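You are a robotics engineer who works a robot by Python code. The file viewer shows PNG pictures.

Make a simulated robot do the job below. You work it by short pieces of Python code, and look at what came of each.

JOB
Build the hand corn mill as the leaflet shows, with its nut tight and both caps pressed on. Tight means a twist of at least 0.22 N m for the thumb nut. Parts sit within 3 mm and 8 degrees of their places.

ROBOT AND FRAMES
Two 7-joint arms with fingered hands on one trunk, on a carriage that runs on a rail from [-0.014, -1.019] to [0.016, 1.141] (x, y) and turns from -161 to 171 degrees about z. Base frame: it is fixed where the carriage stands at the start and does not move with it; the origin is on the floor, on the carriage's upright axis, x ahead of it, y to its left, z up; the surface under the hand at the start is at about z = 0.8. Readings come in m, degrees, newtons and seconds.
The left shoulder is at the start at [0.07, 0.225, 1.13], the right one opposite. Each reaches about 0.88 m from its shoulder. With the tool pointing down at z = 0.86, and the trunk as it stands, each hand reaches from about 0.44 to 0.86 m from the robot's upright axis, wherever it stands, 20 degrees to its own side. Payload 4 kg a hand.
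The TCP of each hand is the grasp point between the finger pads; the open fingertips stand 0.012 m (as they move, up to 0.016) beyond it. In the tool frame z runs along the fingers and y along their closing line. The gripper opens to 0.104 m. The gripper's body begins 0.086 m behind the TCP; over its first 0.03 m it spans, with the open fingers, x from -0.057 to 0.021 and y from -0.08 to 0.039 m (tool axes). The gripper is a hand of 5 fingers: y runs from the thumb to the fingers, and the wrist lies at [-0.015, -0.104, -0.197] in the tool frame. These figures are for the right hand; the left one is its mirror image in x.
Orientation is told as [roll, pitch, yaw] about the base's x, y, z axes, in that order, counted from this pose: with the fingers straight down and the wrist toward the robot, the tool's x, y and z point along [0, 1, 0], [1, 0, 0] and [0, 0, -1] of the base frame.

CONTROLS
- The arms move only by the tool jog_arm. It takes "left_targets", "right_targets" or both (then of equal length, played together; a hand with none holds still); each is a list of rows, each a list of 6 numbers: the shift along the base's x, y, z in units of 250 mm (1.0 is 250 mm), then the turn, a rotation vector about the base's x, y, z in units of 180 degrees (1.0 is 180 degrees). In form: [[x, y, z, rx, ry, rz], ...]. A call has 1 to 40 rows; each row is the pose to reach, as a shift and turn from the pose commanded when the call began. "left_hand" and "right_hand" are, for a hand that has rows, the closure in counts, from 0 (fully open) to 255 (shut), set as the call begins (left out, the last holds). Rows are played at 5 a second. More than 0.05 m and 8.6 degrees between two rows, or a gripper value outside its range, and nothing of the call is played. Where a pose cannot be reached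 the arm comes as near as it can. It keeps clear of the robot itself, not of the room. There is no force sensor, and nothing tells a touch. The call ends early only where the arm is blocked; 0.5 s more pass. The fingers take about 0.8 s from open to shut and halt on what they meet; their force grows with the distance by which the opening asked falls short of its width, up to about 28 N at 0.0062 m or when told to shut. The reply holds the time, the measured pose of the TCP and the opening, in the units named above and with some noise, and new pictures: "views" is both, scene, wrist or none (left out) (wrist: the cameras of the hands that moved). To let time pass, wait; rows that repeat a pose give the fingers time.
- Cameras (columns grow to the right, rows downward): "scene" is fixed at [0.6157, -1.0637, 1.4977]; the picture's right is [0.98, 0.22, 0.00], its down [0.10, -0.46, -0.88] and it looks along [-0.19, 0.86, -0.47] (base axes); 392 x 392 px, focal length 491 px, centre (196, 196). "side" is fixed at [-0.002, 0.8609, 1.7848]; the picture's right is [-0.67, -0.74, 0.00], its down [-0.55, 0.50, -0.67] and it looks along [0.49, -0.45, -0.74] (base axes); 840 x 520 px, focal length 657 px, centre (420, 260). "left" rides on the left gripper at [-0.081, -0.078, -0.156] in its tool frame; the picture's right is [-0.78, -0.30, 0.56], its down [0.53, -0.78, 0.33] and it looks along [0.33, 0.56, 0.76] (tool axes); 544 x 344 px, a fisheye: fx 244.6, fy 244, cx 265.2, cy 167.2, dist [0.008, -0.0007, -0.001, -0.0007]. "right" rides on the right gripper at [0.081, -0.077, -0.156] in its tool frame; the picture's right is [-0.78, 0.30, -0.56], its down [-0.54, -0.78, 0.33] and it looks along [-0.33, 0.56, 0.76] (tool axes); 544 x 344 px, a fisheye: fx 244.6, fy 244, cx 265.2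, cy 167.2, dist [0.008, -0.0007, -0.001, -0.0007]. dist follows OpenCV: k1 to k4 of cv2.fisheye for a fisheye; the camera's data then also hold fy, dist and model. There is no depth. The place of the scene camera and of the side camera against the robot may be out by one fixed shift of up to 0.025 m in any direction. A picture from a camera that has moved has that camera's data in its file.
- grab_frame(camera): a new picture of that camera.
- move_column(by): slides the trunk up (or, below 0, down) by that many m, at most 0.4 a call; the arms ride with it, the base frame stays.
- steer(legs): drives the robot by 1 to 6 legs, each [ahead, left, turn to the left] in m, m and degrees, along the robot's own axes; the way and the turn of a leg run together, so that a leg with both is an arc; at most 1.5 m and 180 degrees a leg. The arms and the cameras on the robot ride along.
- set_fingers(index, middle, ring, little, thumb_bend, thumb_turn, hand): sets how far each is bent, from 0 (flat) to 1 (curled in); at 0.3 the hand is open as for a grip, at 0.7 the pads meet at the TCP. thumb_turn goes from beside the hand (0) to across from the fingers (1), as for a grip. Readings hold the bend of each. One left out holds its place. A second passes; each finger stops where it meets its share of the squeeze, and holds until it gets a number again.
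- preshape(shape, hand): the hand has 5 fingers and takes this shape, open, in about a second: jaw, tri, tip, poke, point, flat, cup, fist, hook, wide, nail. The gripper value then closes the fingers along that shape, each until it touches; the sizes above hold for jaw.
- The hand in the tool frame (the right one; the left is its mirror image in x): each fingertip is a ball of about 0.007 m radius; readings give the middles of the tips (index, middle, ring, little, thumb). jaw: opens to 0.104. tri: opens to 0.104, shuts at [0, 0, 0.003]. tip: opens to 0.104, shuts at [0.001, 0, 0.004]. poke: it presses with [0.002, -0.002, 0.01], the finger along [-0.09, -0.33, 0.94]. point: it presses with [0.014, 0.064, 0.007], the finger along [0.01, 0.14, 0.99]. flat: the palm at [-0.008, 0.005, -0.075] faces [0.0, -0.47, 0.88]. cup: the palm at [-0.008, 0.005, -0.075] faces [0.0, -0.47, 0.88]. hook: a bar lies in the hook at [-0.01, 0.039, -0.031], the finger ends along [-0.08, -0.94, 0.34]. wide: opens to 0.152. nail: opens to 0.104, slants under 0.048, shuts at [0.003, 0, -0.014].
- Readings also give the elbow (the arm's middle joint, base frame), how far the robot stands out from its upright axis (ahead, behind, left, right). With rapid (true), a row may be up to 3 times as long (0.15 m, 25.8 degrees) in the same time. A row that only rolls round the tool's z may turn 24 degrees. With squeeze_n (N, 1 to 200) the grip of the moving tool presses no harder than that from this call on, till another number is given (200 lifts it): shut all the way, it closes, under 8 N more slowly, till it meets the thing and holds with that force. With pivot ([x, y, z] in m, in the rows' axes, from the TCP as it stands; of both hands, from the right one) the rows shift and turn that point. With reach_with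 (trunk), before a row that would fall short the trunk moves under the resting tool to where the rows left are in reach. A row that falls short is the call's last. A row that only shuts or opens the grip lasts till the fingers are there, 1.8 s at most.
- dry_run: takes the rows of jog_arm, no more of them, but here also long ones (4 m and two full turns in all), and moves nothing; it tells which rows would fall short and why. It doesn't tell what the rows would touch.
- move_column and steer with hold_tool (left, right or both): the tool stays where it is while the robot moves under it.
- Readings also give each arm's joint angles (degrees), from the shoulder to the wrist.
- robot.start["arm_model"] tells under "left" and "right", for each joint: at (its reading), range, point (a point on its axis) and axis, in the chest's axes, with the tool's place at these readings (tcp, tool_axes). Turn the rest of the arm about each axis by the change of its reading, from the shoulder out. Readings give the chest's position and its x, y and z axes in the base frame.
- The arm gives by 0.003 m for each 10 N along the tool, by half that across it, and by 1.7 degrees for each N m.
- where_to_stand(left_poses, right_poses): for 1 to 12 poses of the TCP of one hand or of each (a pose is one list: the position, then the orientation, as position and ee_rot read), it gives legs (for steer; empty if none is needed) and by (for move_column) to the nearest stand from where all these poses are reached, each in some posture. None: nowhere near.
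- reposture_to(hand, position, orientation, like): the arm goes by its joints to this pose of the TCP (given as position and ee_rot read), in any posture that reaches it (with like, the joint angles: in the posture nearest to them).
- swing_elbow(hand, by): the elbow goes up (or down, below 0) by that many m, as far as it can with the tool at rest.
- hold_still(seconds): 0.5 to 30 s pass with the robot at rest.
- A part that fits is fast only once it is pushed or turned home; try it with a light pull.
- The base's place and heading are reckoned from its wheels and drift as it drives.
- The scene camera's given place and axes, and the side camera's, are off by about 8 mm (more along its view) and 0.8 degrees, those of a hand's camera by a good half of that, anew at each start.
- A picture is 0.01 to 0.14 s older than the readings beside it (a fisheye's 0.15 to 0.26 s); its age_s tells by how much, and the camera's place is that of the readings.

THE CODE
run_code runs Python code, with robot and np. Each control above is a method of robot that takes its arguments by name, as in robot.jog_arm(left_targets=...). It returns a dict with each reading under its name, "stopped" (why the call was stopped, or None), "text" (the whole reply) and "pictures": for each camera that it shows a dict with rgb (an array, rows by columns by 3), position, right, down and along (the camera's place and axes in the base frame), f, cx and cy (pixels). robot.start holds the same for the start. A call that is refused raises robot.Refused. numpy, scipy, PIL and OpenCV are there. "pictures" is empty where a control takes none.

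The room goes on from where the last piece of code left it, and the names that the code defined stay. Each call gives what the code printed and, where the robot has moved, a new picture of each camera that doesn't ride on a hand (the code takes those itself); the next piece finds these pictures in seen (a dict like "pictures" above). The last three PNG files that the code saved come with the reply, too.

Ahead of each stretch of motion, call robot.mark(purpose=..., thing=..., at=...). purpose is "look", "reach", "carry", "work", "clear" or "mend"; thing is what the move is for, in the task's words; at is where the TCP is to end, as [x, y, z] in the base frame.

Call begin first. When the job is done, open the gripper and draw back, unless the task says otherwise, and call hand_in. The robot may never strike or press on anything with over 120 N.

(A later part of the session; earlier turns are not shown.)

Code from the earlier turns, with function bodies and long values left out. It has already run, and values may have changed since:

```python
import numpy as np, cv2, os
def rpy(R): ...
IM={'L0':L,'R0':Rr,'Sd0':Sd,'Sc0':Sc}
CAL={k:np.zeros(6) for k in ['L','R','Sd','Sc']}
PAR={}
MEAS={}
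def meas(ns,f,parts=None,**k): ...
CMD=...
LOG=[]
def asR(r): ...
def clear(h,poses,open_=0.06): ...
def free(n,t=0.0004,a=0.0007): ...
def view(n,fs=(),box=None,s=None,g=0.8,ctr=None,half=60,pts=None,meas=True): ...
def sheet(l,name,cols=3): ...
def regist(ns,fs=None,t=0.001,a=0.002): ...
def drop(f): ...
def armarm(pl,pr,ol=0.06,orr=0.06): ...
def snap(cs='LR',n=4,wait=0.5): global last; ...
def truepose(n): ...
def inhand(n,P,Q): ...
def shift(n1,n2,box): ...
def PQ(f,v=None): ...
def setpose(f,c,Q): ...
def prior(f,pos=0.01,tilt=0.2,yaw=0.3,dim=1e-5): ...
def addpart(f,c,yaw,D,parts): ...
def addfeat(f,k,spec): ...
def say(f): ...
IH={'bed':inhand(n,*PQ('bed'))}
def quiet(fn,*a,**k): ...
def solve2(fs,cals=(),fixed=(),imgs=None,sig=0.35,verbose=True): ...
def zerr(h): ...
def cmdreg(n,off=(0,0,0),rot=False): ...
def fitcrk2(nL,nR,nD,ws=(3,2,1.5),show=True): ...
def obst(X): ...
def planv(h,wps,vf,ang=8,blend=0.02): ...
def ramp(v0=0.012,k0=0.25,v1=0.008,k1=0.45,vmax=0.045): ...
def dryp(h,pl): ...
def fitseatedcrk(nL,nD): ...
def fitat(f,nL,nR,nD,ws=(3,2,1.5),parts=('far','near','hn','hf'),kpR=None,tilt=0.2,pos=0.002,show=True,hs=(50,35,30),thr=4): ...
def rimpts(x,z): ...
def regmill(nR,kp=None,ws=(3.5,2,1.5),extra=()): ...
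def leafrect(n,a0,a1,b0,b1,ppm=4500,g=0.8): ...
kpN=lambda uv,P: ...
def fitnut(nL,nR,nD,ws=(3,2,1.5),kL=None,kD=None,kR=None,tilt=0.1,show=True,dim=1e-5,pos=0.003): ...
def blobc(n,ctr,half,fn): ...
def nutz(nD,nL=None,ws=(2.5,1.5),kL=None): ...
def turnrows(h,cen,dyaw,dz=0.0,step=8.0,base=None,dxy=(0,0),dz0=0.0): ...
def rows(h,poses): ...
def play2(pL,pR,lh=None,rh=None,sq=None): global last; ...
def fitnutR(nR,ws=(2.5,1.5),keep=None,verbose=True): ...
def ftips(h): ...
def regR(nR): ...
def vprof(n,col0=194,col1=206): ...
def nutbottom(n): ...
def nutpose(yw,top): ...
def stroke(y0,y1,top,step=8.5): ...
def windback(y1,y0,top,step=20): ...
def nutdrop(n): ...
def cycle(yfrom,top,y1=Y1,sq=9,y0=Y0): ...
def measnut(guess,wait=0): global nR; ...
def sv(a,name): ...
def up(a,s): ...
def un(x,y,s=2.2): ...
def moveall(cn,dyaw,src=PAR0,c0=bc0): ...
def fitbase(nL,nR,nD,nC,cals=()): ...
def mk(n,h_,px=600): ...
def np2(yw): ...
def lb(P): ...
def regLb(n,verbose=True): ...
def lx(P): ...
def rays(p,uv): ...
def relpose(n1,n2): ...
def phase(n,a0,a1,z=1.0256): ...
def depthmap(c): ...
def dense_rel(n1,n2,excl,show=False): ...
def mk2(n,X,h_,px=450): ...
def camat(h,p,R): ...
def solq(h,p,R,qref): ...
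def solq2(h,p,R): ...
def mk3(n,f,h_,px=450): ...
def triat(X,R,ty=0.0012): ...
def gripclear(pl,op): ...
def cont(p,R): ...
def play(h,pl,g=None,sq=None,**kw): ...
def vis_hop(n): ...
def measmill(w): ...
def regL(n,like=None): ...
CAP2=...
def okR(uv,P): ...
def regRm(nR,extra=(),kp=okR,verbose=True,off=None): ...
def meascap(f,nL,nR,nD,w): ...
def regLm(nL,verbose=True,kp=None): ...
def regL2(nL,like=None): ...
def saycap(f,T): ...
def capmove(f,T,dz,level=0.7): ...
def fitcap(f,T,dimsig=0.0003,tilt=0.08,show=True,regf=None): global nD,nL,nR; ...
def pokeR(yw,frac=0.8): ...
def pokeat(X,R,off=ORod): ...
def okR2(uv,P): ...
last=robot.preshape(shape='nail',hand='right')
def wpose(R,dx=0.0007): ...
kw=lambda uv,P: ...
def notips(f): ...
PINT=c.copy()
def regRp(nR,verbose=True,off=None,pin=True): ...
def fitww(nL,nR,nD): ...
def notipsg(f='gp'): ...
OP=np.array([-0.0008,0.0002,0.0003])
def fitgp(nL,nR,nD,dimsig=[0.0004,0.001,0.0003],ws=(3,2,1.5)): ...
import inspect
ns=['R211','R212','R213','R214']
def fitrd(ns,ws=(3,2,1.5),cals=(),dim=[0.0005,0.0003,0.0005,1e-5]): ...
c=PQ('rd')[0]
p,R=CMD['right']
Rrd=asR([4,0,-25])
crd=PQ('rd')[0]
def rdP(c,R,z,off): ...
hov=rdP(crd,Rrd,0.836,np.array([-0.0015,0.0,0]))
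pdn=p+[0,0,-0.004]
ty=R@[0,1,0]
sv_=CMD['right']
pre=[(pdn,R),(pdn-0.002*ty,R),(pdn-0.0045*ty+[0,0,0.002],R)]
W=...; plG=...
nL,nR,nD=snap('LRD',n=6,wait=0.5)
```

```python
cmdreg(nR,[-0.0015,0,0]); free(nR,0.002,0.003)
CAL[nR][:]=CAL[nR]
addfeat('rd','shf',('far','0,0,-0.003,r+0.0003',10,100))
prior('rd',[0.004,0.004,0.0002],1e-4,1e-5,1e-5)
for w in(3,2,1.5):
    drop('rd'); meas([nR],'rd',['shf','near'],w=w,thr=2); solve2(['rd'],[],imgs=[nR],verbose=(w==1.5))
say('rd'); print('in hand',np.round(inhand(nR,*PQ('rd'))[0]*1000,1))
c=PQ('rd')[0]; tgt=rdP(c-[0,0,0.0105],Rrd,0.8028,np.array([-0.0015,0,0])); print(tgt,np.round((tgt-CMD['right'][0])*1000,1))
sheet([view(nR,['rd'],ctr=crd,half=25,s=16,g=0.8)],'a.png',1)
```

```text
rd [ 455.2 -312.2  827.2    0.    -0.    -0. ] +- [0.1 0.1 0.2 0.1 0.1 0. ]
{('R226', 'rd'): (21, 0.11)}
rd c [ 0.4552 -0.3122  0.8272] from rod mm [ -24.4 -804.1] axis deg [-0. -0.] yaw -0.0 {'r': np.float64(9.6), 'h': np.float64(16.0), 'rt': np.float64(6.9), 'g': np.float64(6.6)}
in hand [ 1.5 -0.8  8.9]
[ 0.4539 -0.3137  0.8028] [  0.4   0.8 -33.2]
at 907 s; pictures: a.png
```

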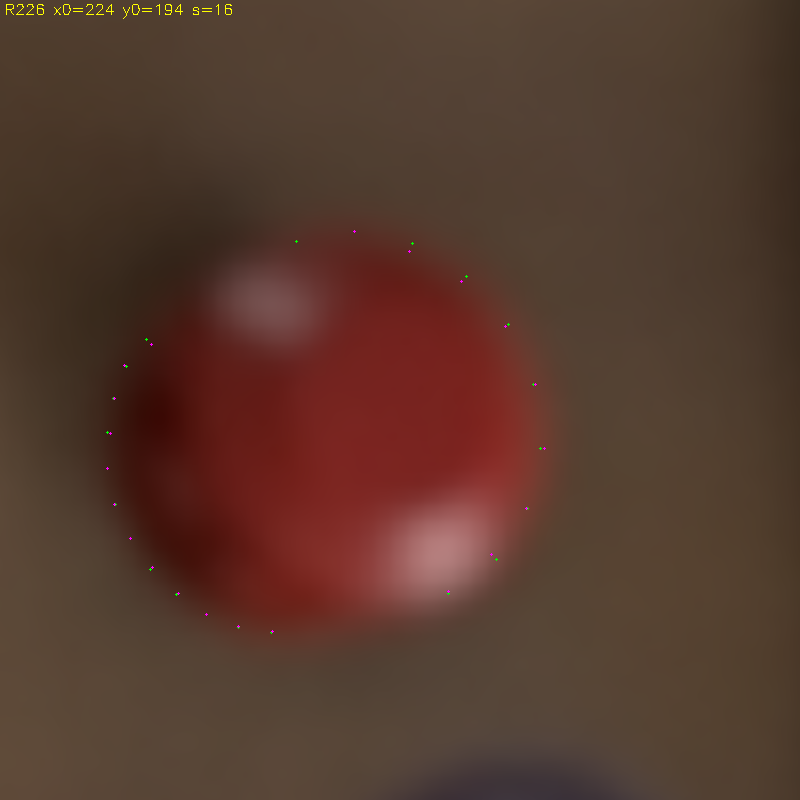

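```python
robot.mark(purpose='reach',thing='red cap',at=list(np.round(tgt,4)))
r=play('right',planv('right',[(tgt,Rrd)],ramp(0.01,0,0.005,0.3,0.01)),g=168)
print(ftips('right'),zerr('right'))
nR,=snap('R',n=4,wait=0); n0=nR; cmdreg(nR,[-0.0015,0,0])
prior('rd',[0.004,0.004,0.0002],1e-4,1e-5,1e-5)
for w in(3,2,1.5):
    drop('rd'); meas([nR],'rd',['shf','near'],w=w,thr=2); solve2(['rd'],[],imgs=[nR],verbose=(w==1.5))
ih=inhand(nR,*PQ('rd'))[0]; print('in hand',np.round(ih*1000,1))
v0_=view(nR,['rd'],ctr=crd,half=45,s=9,g=0.8)
if abs(ih[0]-0.0023)<0.002 and abs(ih[1])<0.004:
    r=play('right',[CMD['right']],g=255,sq=9); print(ftips('right'))
    nR,=snap('R',n=4,wait=0.5); cmdreg(nR,[-0.0015,0,0])
sheet([v0_,view(nR,['rd'],ctr=crd,half=45,s=9,g=0.8)],'a.png',2)
```

```text
t 908.7 right pos [0.4546, -0.3129, 0.8027] err mm [ 0.7  0.8 -0.1] rot [4.3, 0.0, -24.7] open 0.0349 q [57.8, 86.8, -99.1, 87.4, -132.6, 17.7, -115.6]
[[2.3, 23.4, -13.5], [-8.7, -4.1, -48.4], [3.0, -25.5, -15.5]] -9.999999999998899e-05
R227 tcp from cam [ 0.456  -0.3141  0.8018] [  4.19  -0.03 -24.66] minus cmd mm [ 2.  -0.4 -1. ]
rd [ 454.8 -312.5  827.1   -0.    -0.    -0. ] +- [0.1 0.1 0.2 0.1 0.1 0. ]
{('R227', 'rd'): (19, 0.09)}
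in hand [  2.5  -1.  -24.2]
t 910.4 right pos [0.4547, -0.3128, 0.8029] err mm [0.8 0.9 0.1] rot [4.2, 0.0, -24.7] open 0.0128 q [57.8, 86.8, -99.0, 87.4, -132.7, 17.8, -115.5]
[[3.6, 13.1, -12.6], [-9.4, -4.3, -52.6], [3.0, -15.7, -14.5]]
R228 tcp from cam [ 0.456  -0.3139  0.802 ] [  4.17  -0.05 -24.68] minus cmd mm [ 2.1 -0.2 -0.8]
at 911 s; pictures: scene, side, a.png
```

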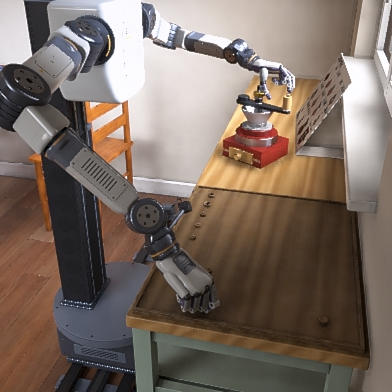

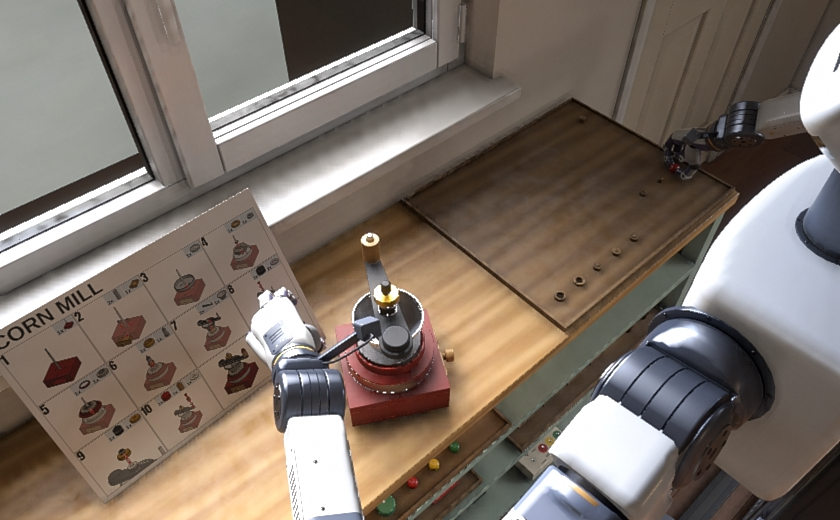

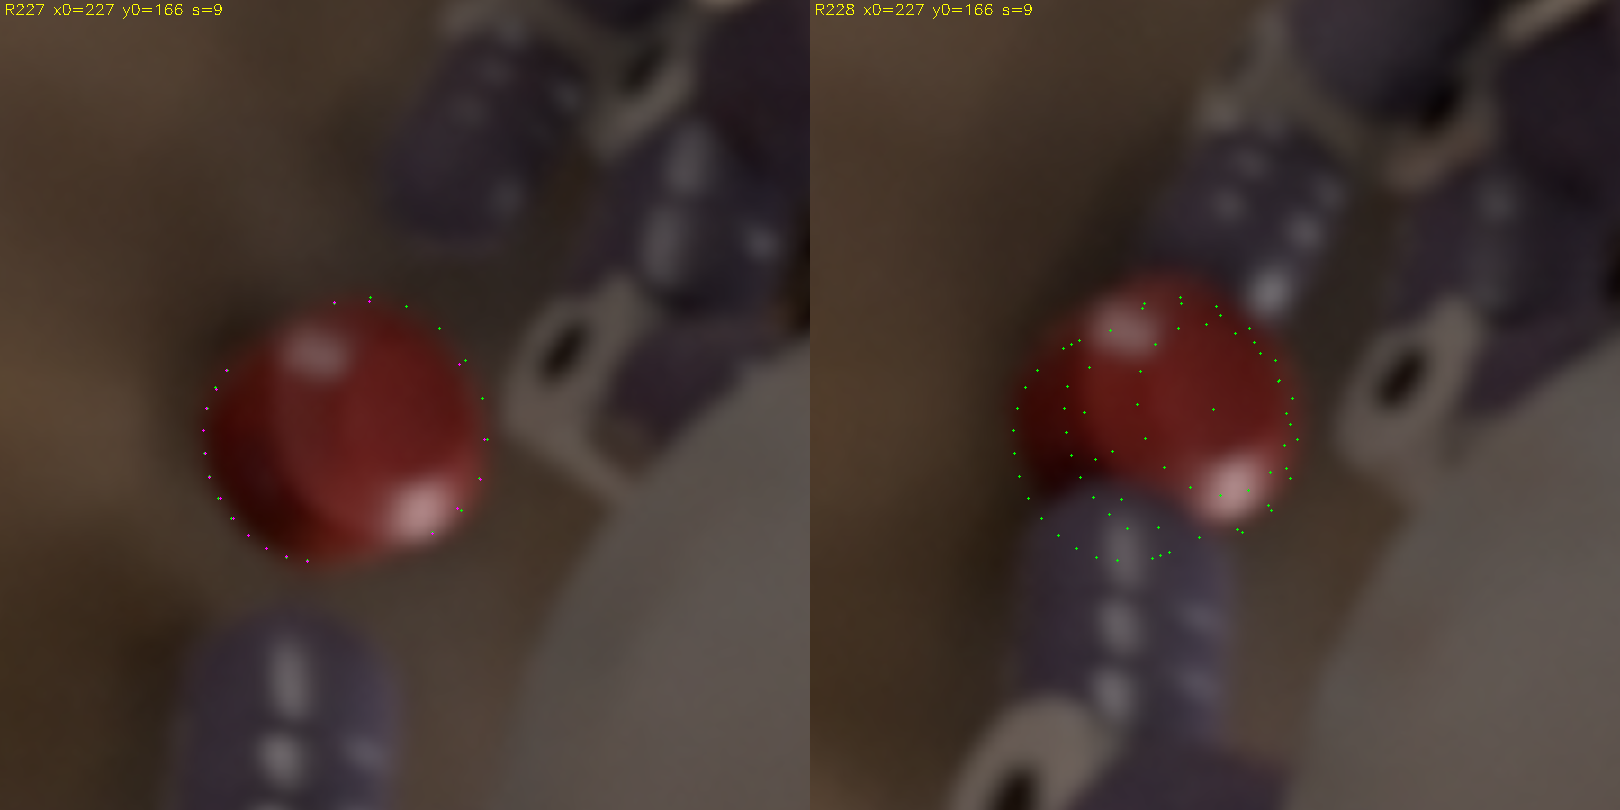

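```python
prior('rd',[0.004,0.004,0.0002],1e-4,1e-5,1e-5)
PAR['rd'][:3]+=Rrd@[0,0.0015,0]*[1,1,0]
for w in(3,2,1.5):
    drop('rd'); meas([nR],'rd',['shf'],w=w,thr=2); meas([nR],'rd',['near'],w=w,thr=2,keep=lambda uv,P: uv[1]<214); solve2(['rd'],[],imgs=[nR],verbose=(w==1.5))
IH['rd']=inhand(nR,*PQ('rd')); print('in hand',np.round(IH['rd'][0]*1000,1))
Rpin=asR([0,0,40])@asR([0,0,-25]).T@Rrd
print(np.round(rpy(Rpin),1))
hp=PINT+[0,0,0.012+0.016]-Rpin@IH['rd'][0]+OP+[0,0,0.001]
p,R=CMD['right']
lift=[(p+[0,0,0.008*i],R) for i in(1,2,3)]
CMD['right']=lift[-1]
plC=planv('right',[(p+[0,0,0.07],R),([0.53,0.02,1.01],asR([0,0,25])@asR([0,0,0]).T@Rrd),([0.575,0.33,hp[2]+0.035],asR([0,0,55])@asR([0,0,0]).T@Rrd),(hp+[0,0,0.03],Rpin),(hp,Rpin)],ramp(0.012,0.3,0.008,0.4,0.048),ang=8,blend=0.025)
CMD['right']=(p,R)
print(hp); ok=dryp('right',lift+plC); print(clear('right',plC,0.012))
print([np.round(rpy(x[1])).tolist() for x in plC[::4]])
```

```text
rd [ 456.6 -312.7  827.2   -0.    -0.    -0. ] +- [0.2 0.2 0.2 0.1 0.1 0. ]
{('R228', 'rd'): (15, 0.19)}
in hand [  3.1   0.7 -24.2]
[ 4.  0. 40.]
[0.5741 0.4437 1.0497]
26 rows: every row is in reach
right 
{'table': (0.027, 0, 23), 'pin': (0.001, 22, 23)}
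[[4.0, 0.0, -25.0], [4.0, 0.0, -19.0], [4.0, 0.0, -6.0], [4.0, -0.0, 9.0], [4.0, -0.0, 27.0], [4.0, 0.0, 40.0]]
at 911 s; pictures: scene, side
```

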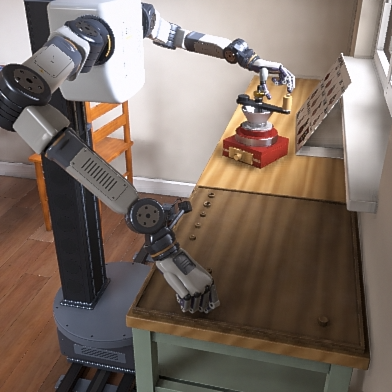

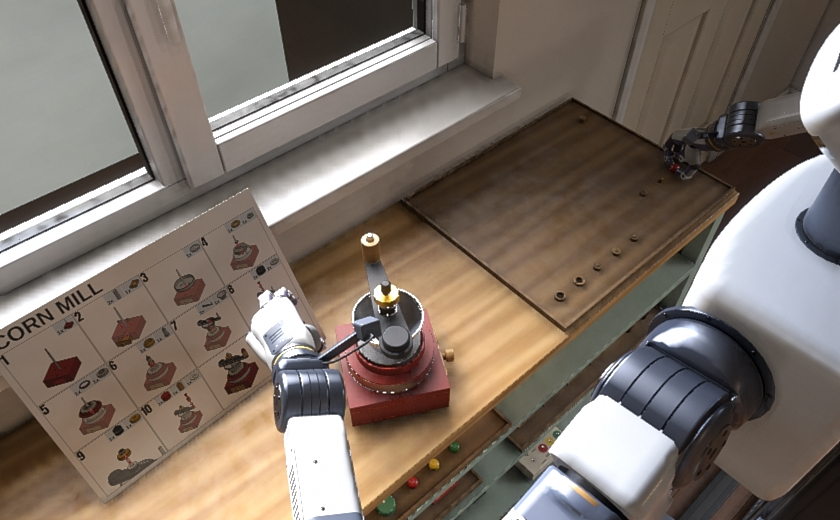

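```python
robot.mark(purpose='carry',thing='red cap',at=list(np.round(hp,4)))
r=play('right',lift)
n1=nR; nR,=snap('R',n=3,wait=0)
s,q=shift(n1,nR,(255,198,285,222)); print(s,q,last['right_opening'])
if last['right_opening']>0.010 and np.linalg.norm(s)<3:
    r=play('right',plC)
    nL,nR,nD=snap('LRD',n=6,wait=0.5); regL2(nL); cmdreg(nR,OP)
    p_,R_=truepose(nR); setpose('rd',p_+R_@IH['rd'][0],R_@IH['rd'][1]); saycap('rd',PINT); drop('rd')
    b=PINT+[0,0,0.012]
    sheet([view(nL,['rd','pinm'],ctr=b,half=40,s=11,g=0.7),view(nR,['rd','pinm'],ctr=b,half=40,s=11,g=0.7),view(nD,['rd','pinm'],ctr=b,half=18,s=24,g=0.7)],'a.png',2)
```

```text
t 912.1 right pos [0.4554, -0.3152, 0.8265] err mm [ 1.5 -1.5 -0.3] rot [4.3, 0.0, -24.7] open 0.0127 q [59.5, 89.5, -97.3, 90.3, -127.1, 20.6, -121.8]
R229 tcp from cam [ 0.4549 -0.3131  0.8263] [  4.26   0.05 -24.74] minus cmd mm [ 1.   0.6 -0.5]
[-0.23 -0.04] 0.94 0.0127
t 917.0 right pos [0.5745, 0.4439, 1.0492] err mm [ 0.4  0.2 -0.5] rot [4.2, -0.2, 40.3] open 0.0125 q [87.2, 4.8, -83.2, 80.5, -113.5, 63.8, -139.7]
L230 tcp from cam [0.5366 0.6026 0.9918] [-27.74 -23.56   3.71] minus cmd mm [ 1.2 -1.2 -1.8]
R230 tcp from cam [0.5748 0.4443 1.0492] [ 4.28 -0.24 40.19] minus cmd mm [ 0.7  0.6 -0.5]
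L230 moved [ 0.06  0.22  0.16  1.13  0.99 -0.57] 4
rd c [0.5745 0.4449 1.0737] from rod mm [ 94.9 -47. ] axis deg [-0.1 -0.2] yaw 64.9 {'r': np.float64(9.6), 'h': np.float64(16.0), 'rt': np.float64(6.9), 'g': np.float64(6.6)}
bottom - tip mm [ 0.  -0.1 13. ]
at 918 s; pictures: scene, side, a.png
```

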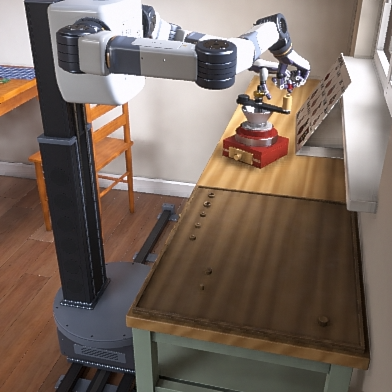

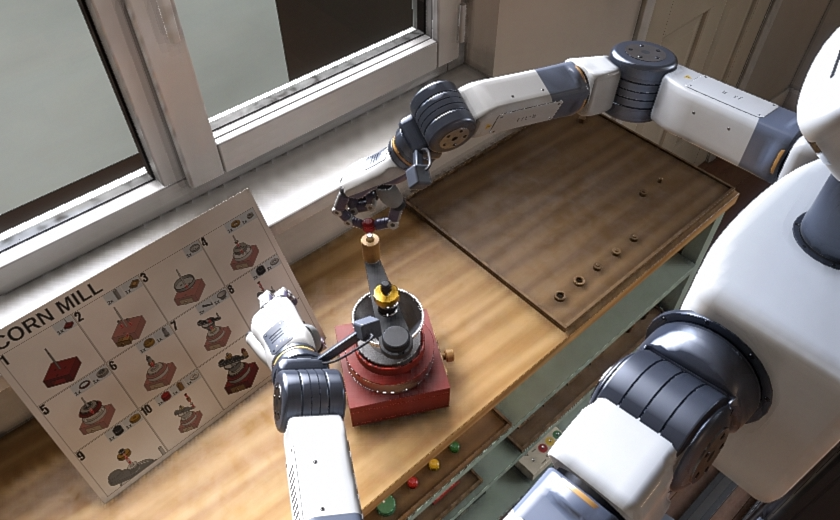

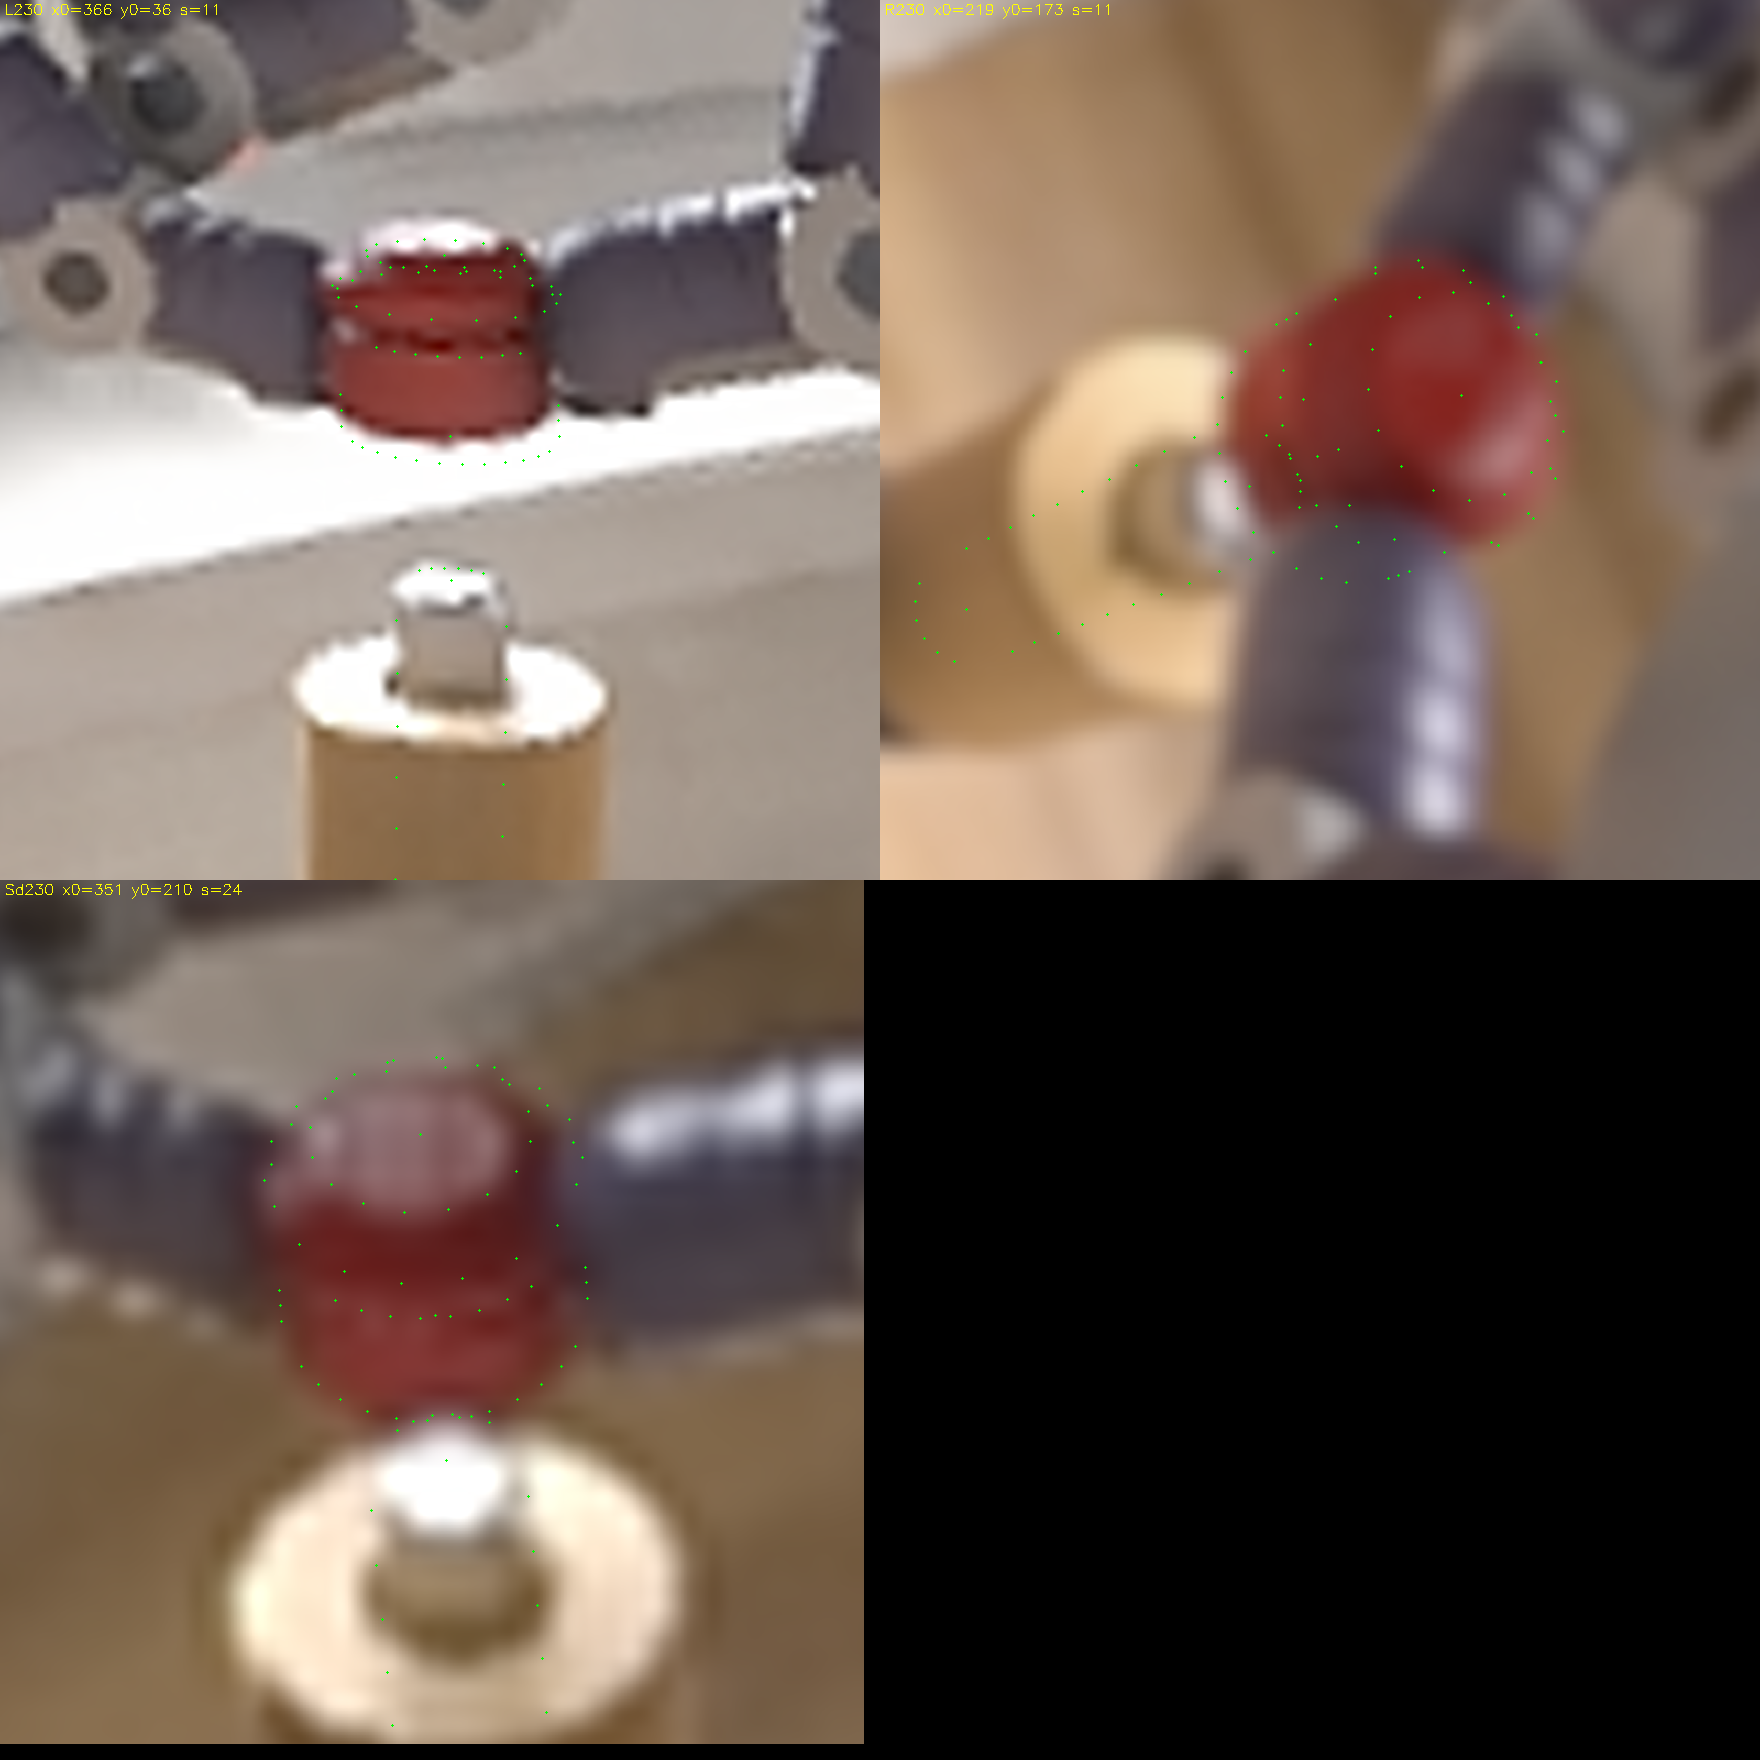

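```python
setpose('gp',np.array([0.5745,0.4451,1.0323]),np.eye(3)); prior('gp',[0.0007,0.0007,0.002],0.01,1e-5,[0.0003,1e-5,0.0003])
for w in(2.5,1.5):
    drop('gp'); meas(['L226'],'gp',['sil','tn','far'],w=w,thr=3); meas(['Sd226'],'gp',['far','tn','hole'],w=w,thr=3); solve2(['gp'],[],imgs=['L226','Sd226'],verbose=(w==1.5))
say('gp')
def regRg(nR,off=None):
    cmdreg(nR,OP if off is None else off); free(nR,0.002,0.003)
    for w in(4,2.5,1.5):
        meas([nR],'nt',['top'],w=w,thr=3); meas([nR],'crk',['e1','e2'],w=w,thr=3,keep=lambda uv,P: 0.035<lx(P)[0]<0.08)
        meas([nR],'gp',['tn'],w=min(w,2.5),thr=3)
        meas([nR],'base',['F','Rt','B'],w=w,thr=3,keep=lambda uv,P: lb(P)[0]>0.055 and abs(lb(P)[1])>0.04)
        quiet(regist,[nR],['nt','gp','base'],0.002,0.003)
    for k in[k for k in MEAS if k[0]==nR and k[1]=='crk']: MEAS.pop(k)
    print(nR,'cmd-true',np.round((IM[nR]['cmd'][0]-truepose(nR)[0])*1000,1),np.round(rpy(truepose(nR)[1]),2))
regRg(nR)
PAR['rd'][8]=0.0059; PAR['rd'][2]+=0.001
def fitred(nL,nR,nD,dimsig=[0.0002,0.0003,0.0003,0.0003],ws=(2.5,2,1.5)):
    prior('rd',0.003,0.08,1e-5,dimsig)
    for w in ws:
        drop('rd'); c,Q=PQ('rd'); ty=CMD['right'][1]@[0,1,0]
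        meas([nL],'rd',['ftop','near','gr'],w=w,thr=2)
        meas([nR],'rd',['ftop'],w=w,thr=1.5); meas([nR],'rd',['shf'],w=w,thr=2,keep=lambda uv,P: abs((P-c)@ty)<0.007); meas([nR],'rd',['near'],w=w,thr=3,keep=lambda uv,P: (P-c)@ty>-0.002)
        meas([nD],'rd',['ftop'],w=min(w,1.5),thr=2); meas([nD],'rd',['near'],w=min(w,1.5),thr=3)
        solve2(['rd'],[nR],fixed=['nt','gp','base'],imgs=[nL,nR,nD],verbose=(w==ws[-1]))
    b=saycap('rd',PINT); IH['rd']=inhand(nR,*PQ('rd')); print('in hand',np.round(IH['rd'][0]*1000,1),'cmd-true',np.round((IM[nR]['cmd'][0]-truepose(nR)[0])*1000,1))
    sheet([view(nL,['rd','pinm','gp'],ctr=b,half=36,s=11,g=0.7),view(nR,['rd','pinm','gp'],ctr=b,half=36,s=11,g=0.7),view(nD,['rd','pinm','gp'],ctr=b,half=18,s=22,g=0.7)],'a.png',2)
fitred(nL,nR,nD)
```

```text
gp [ 572.3  446.6 1035.9  -22.    -4.6   -0. ] +- [0.2 0.2 0.2 6.4 6.4 0. ]
{('L226', 'gp'): (34, 0.25), ('Sd226', 'gp'): (36, 0.19)}
gp c [0.5723 0.4466 1.0359] from rod mm [ 92.7 -45.4] axis deg [-0.3  1.3] yaw -0.0 {'r': np.float64(13.8), 'h': np.float64(39.9), 'ri': np.float64(6.2)}
R230 cmd-true [-1.4 -1.8  3.5] [ 3.8  -0.12 40.06]
calR230 [ 0.2  2.6 -3.4 -7.5 -3.6 -2.5] +- [0.4 0.4 0.3 2.  1.8 1.6]
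rd [ 572.9  447.2 1075.1   -1.    85.4 1132.2] +- [ 0.2  0.2  0.2 14.7 16.5  0. ]
{('R230', 'nt'): (24, 0.7), ('R230', 'gp'): (10, 0.18), ('R230', 'base'): (8, 0.49), ('L230', 'rd'): (36, 0.25), ('R230', 'rd'): (21, 0.46), ('Sd230', 'rd'): (26, 0.22)}
rd c [0.5729 0.4472 1.0751] from rod mm [ 93.3 -44.7] axis deg [4.9 0.1] yaw 64.9 {'r': np.float64(9.4), 'h': np.float64(15.4), 'rt': np.float64(6.1), 'g': np.float64(7.5)}
bottom - tip mm [-3.   2.1 15.1]
in hand [  5.   -0.8 -28.6] cmd-true [-1.4 -1.7  3.4]
at 918 s; pictures: a.png
```

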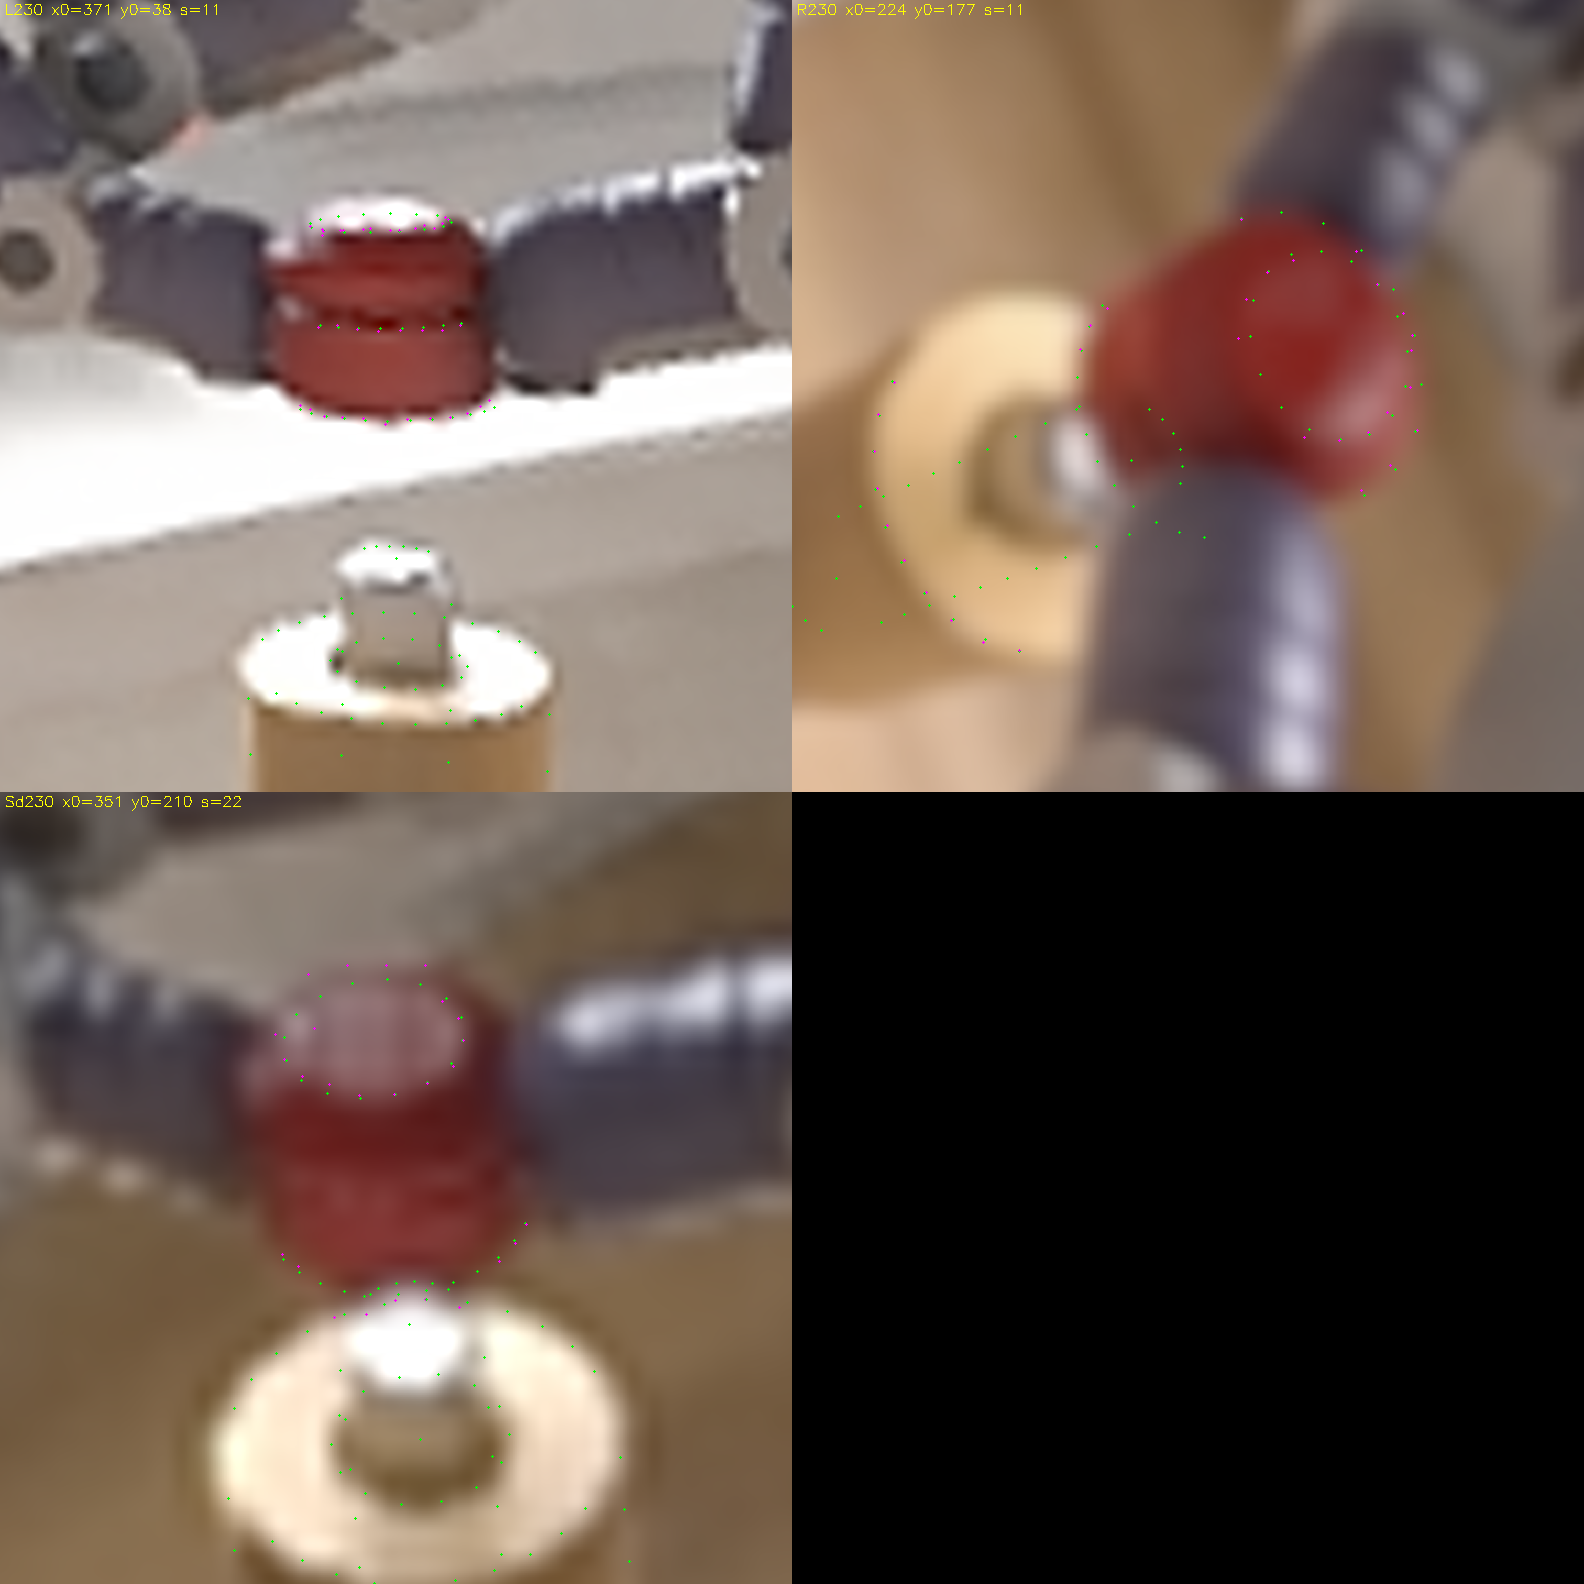

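```python
p,R=CMD['right']; q=p+[-0.0005,-0.0005,-0.0105]
robot.mark(purpose='carry',thing='red cap',at=list(np.round(q+[0,0,-0.012],4)))
r=play('right',[(p+(q-p)*0.6,R),(q,R)])
nL,nR,nD=snap('LRD',n=6,wait=0.5); regL2(nL); cmdreg(nR,OP)
b=PINT+[0,0,0.003]
sheet([view(nL,[],ctr=b,half=30,s=14,g=0.8),view(nR,[],ctr=b,half=30,s=14,g=0.7),view(nD,[],ctr=b,half=15,s=28,g=0.8)],'a.png',2)
```

```text
t 918.3 right pos [0.5753, 0.4437, 1.0385] err mm [ 1.7  0.5 -0.7] rot [4.2, -0.2, 40.2] open 0.0125 q [86.3, 5.0, -83.9, 80.7, -114.3, 62.9, -139.4]
L231 tcp from cam [0.5366 0.6027 0.9918] [-27.75 -23.56   3.72] minus cmd mm [ 1.2 -1.1 -1.8]
R231 tcp from cam [0.5755 0.4424 1.0386] [ 4.17 -0.24 40.18] minus cmd mm [ 2.  -0.9 -0.5]
L231 moved [ 0.14  0.16  0.35  1.21  1.32 -0.63] 4
at 919 s; pictures: scene, side, a.png
```

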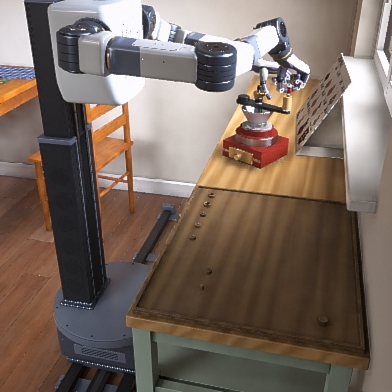

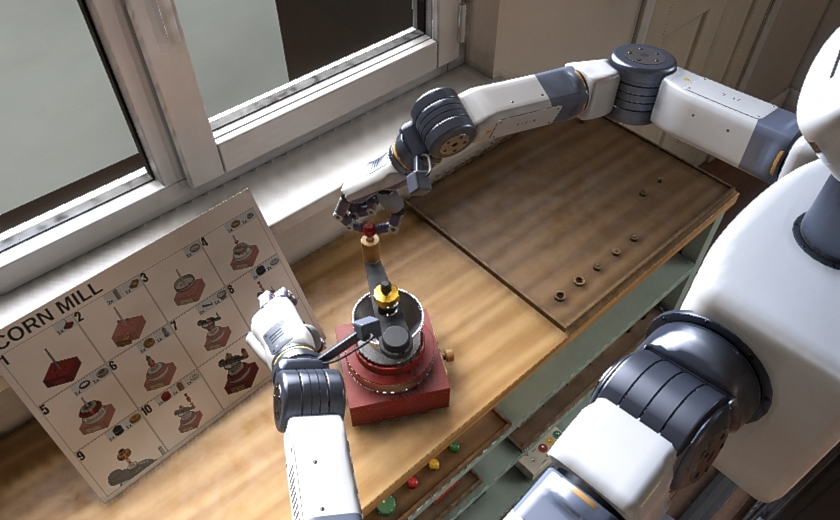

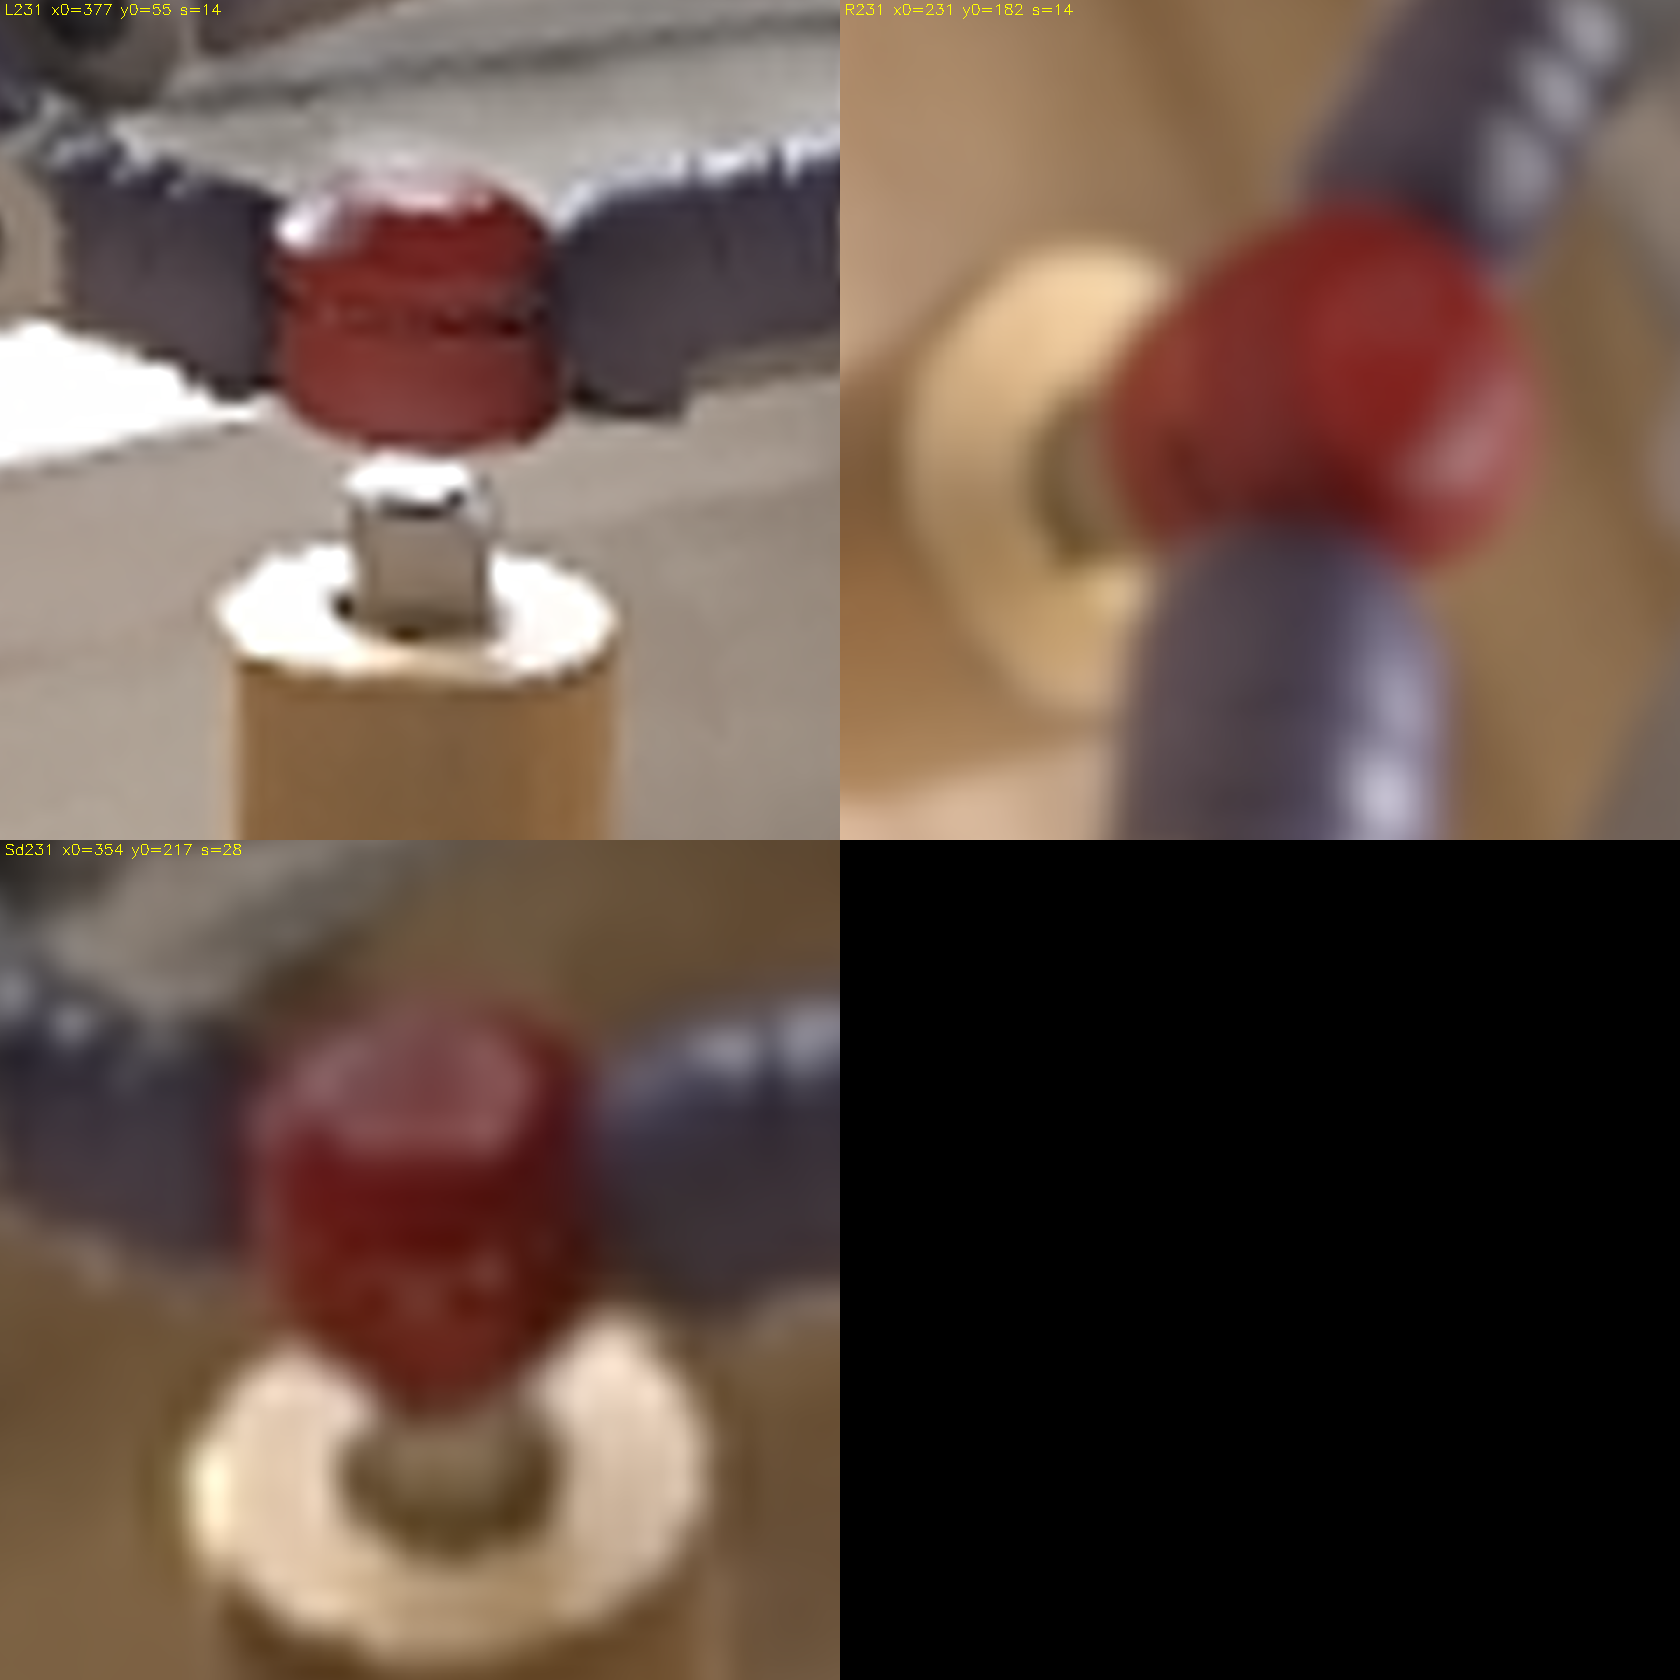

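```python
def fitred(nL,nR,nD,dimsig=[0.0002,0.0003,0.0003,0.0003],ws=(2.5,2,1.5),tilt=0.04,show=True):
    prior('rd',0.003,tilt,1e-5,dimsig); prior('gp',0.002,0.01,1e-5,[0.0002,1e-5,0.0002]); free(nR,0.003,0.003)
    for w in ws:
        drop('rd'); drop('gp'); c,Q=PQ('rd'); ty=CMD['right'][1]@[0,1,0]; cg=PQ('gp')[0]
        meas([nL],'rd',['near','gr'],w=w,thr=2); meas([nL],'rd',['ftop'],w=min(w,1.5),thr=2)
        meas([nR],'rd',['ftop'],w=min(w,1.5),thr=1.5); meas([nR],'rd',['shf'],w=w,thr=2,keep=lambda uv,P: abs((P-c)@ty)<0.007); meas([nR],'rd',['near'],w=w,thr=3,keep=lambda uv,P: (P-c)@ty>-0.003)
        meas([nD],'rd',['ftop'],w=min(w,1.2),thr=2); meas([nD],'rd',['near'],w=min(w,1.5),thr=3)
        meas([nL],'gp',['tn','sil'],w=w,thr=3); meas([nD],'gp',['tn'],w=min(w,1.5),thr=3); meas([nR],'gp',['tn'],w=w,thr=3)
        solve2(['rd','gp'],[nR],imgs=[nL,nR,nD],verbose=(w==ws[-1]))
    cg=PQ('gp')[0]; say('gp'); b=saycap('rd',cg+[0,0,0.010]); IH['rd']=inhand(nR,*PQ('rd')); print('in hand',np.round(IH['rd'][0]*1000,1),'cmd-true',np.round((IM[nR]['cmd'][0]-truepose(nR)[0])*1000,1))
    if show: sheet([view(nL,['rd','gp'],ctr=b,half=30,s=13,g=0.7),view(nR,['rd','gp'],ctr=b,half=30,s=13,g=0.7),view(nD,['rd','gp'],ctr=b,half=15,s=26,g=0.7)],'a.png',2)
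for k in [k for k in MEAS if k[0]==nR]: MEAS.pop(k)
setpose('gp',PQ('gp')[0],np.eye(3)); setpose('rd',np.array([0.5727,0.4463,1.0645]),np.eye(3)); PAR['rd'][6:]=[0.0095,0.0157,0.0059,0.007]
cmdreg(nR,[0.0005,-0.0015,-0.0005])
fitred(nL,nR,nD,ws=(3,2.5,2,1.5))
```

```text
calR231 [-1.5  2.3  1.  -0.6  0.9  0.3] +- [0.9 0.6 1.2 2.9 2.9 3. ]
rd [ 572.8  446.2 1065.2   14.8   -0.9    0. ] +- [ 0.3  0.2  0.2 13.7 15.4  0. ]
gp [ 571.8  446.9 1036.1  -11.     8.7   -0. ] +- [0.3 0.2 0.2 7.4 8.5 0. ]
{('L231', 'rd'): (31, 0.2), ('R231', 'rd'): (21, 0.14), ('Sd231', 'rd'): (28, 0.22), ('L231', 'gp'): (24, 0.16), ('Sd231', 'gp'): (10, 0.14), ('R231', 'gp'): (10, 0.16)}
gp c [0.5718 0.4469 1.0361] from rod mm [ 92.2 -45. ] axis deg [0.5 0.6] yaw -0.0 {'r': np.float64(13.6), 'h': np.float64(39.9), 'ri': np.float64(6.2)}
rd c [0.5728 0.4462 1.0652] from rod mm [ 93.1 -45.7] axis deg [-0.1 -0.8] yaw 0.0 {'r': np.float64(9.4), 'h': np.float64(15.7), 'rt': np.float64(6.1), 'g': np.float64(7.5)}
bottom - tip mm [ 1.  -0.5  3.5]
in hand [  3.8   0.3 -25.5] cmd-true [-0.3 -1.3 -0.3]
at 919 s; pictures: a.png
```

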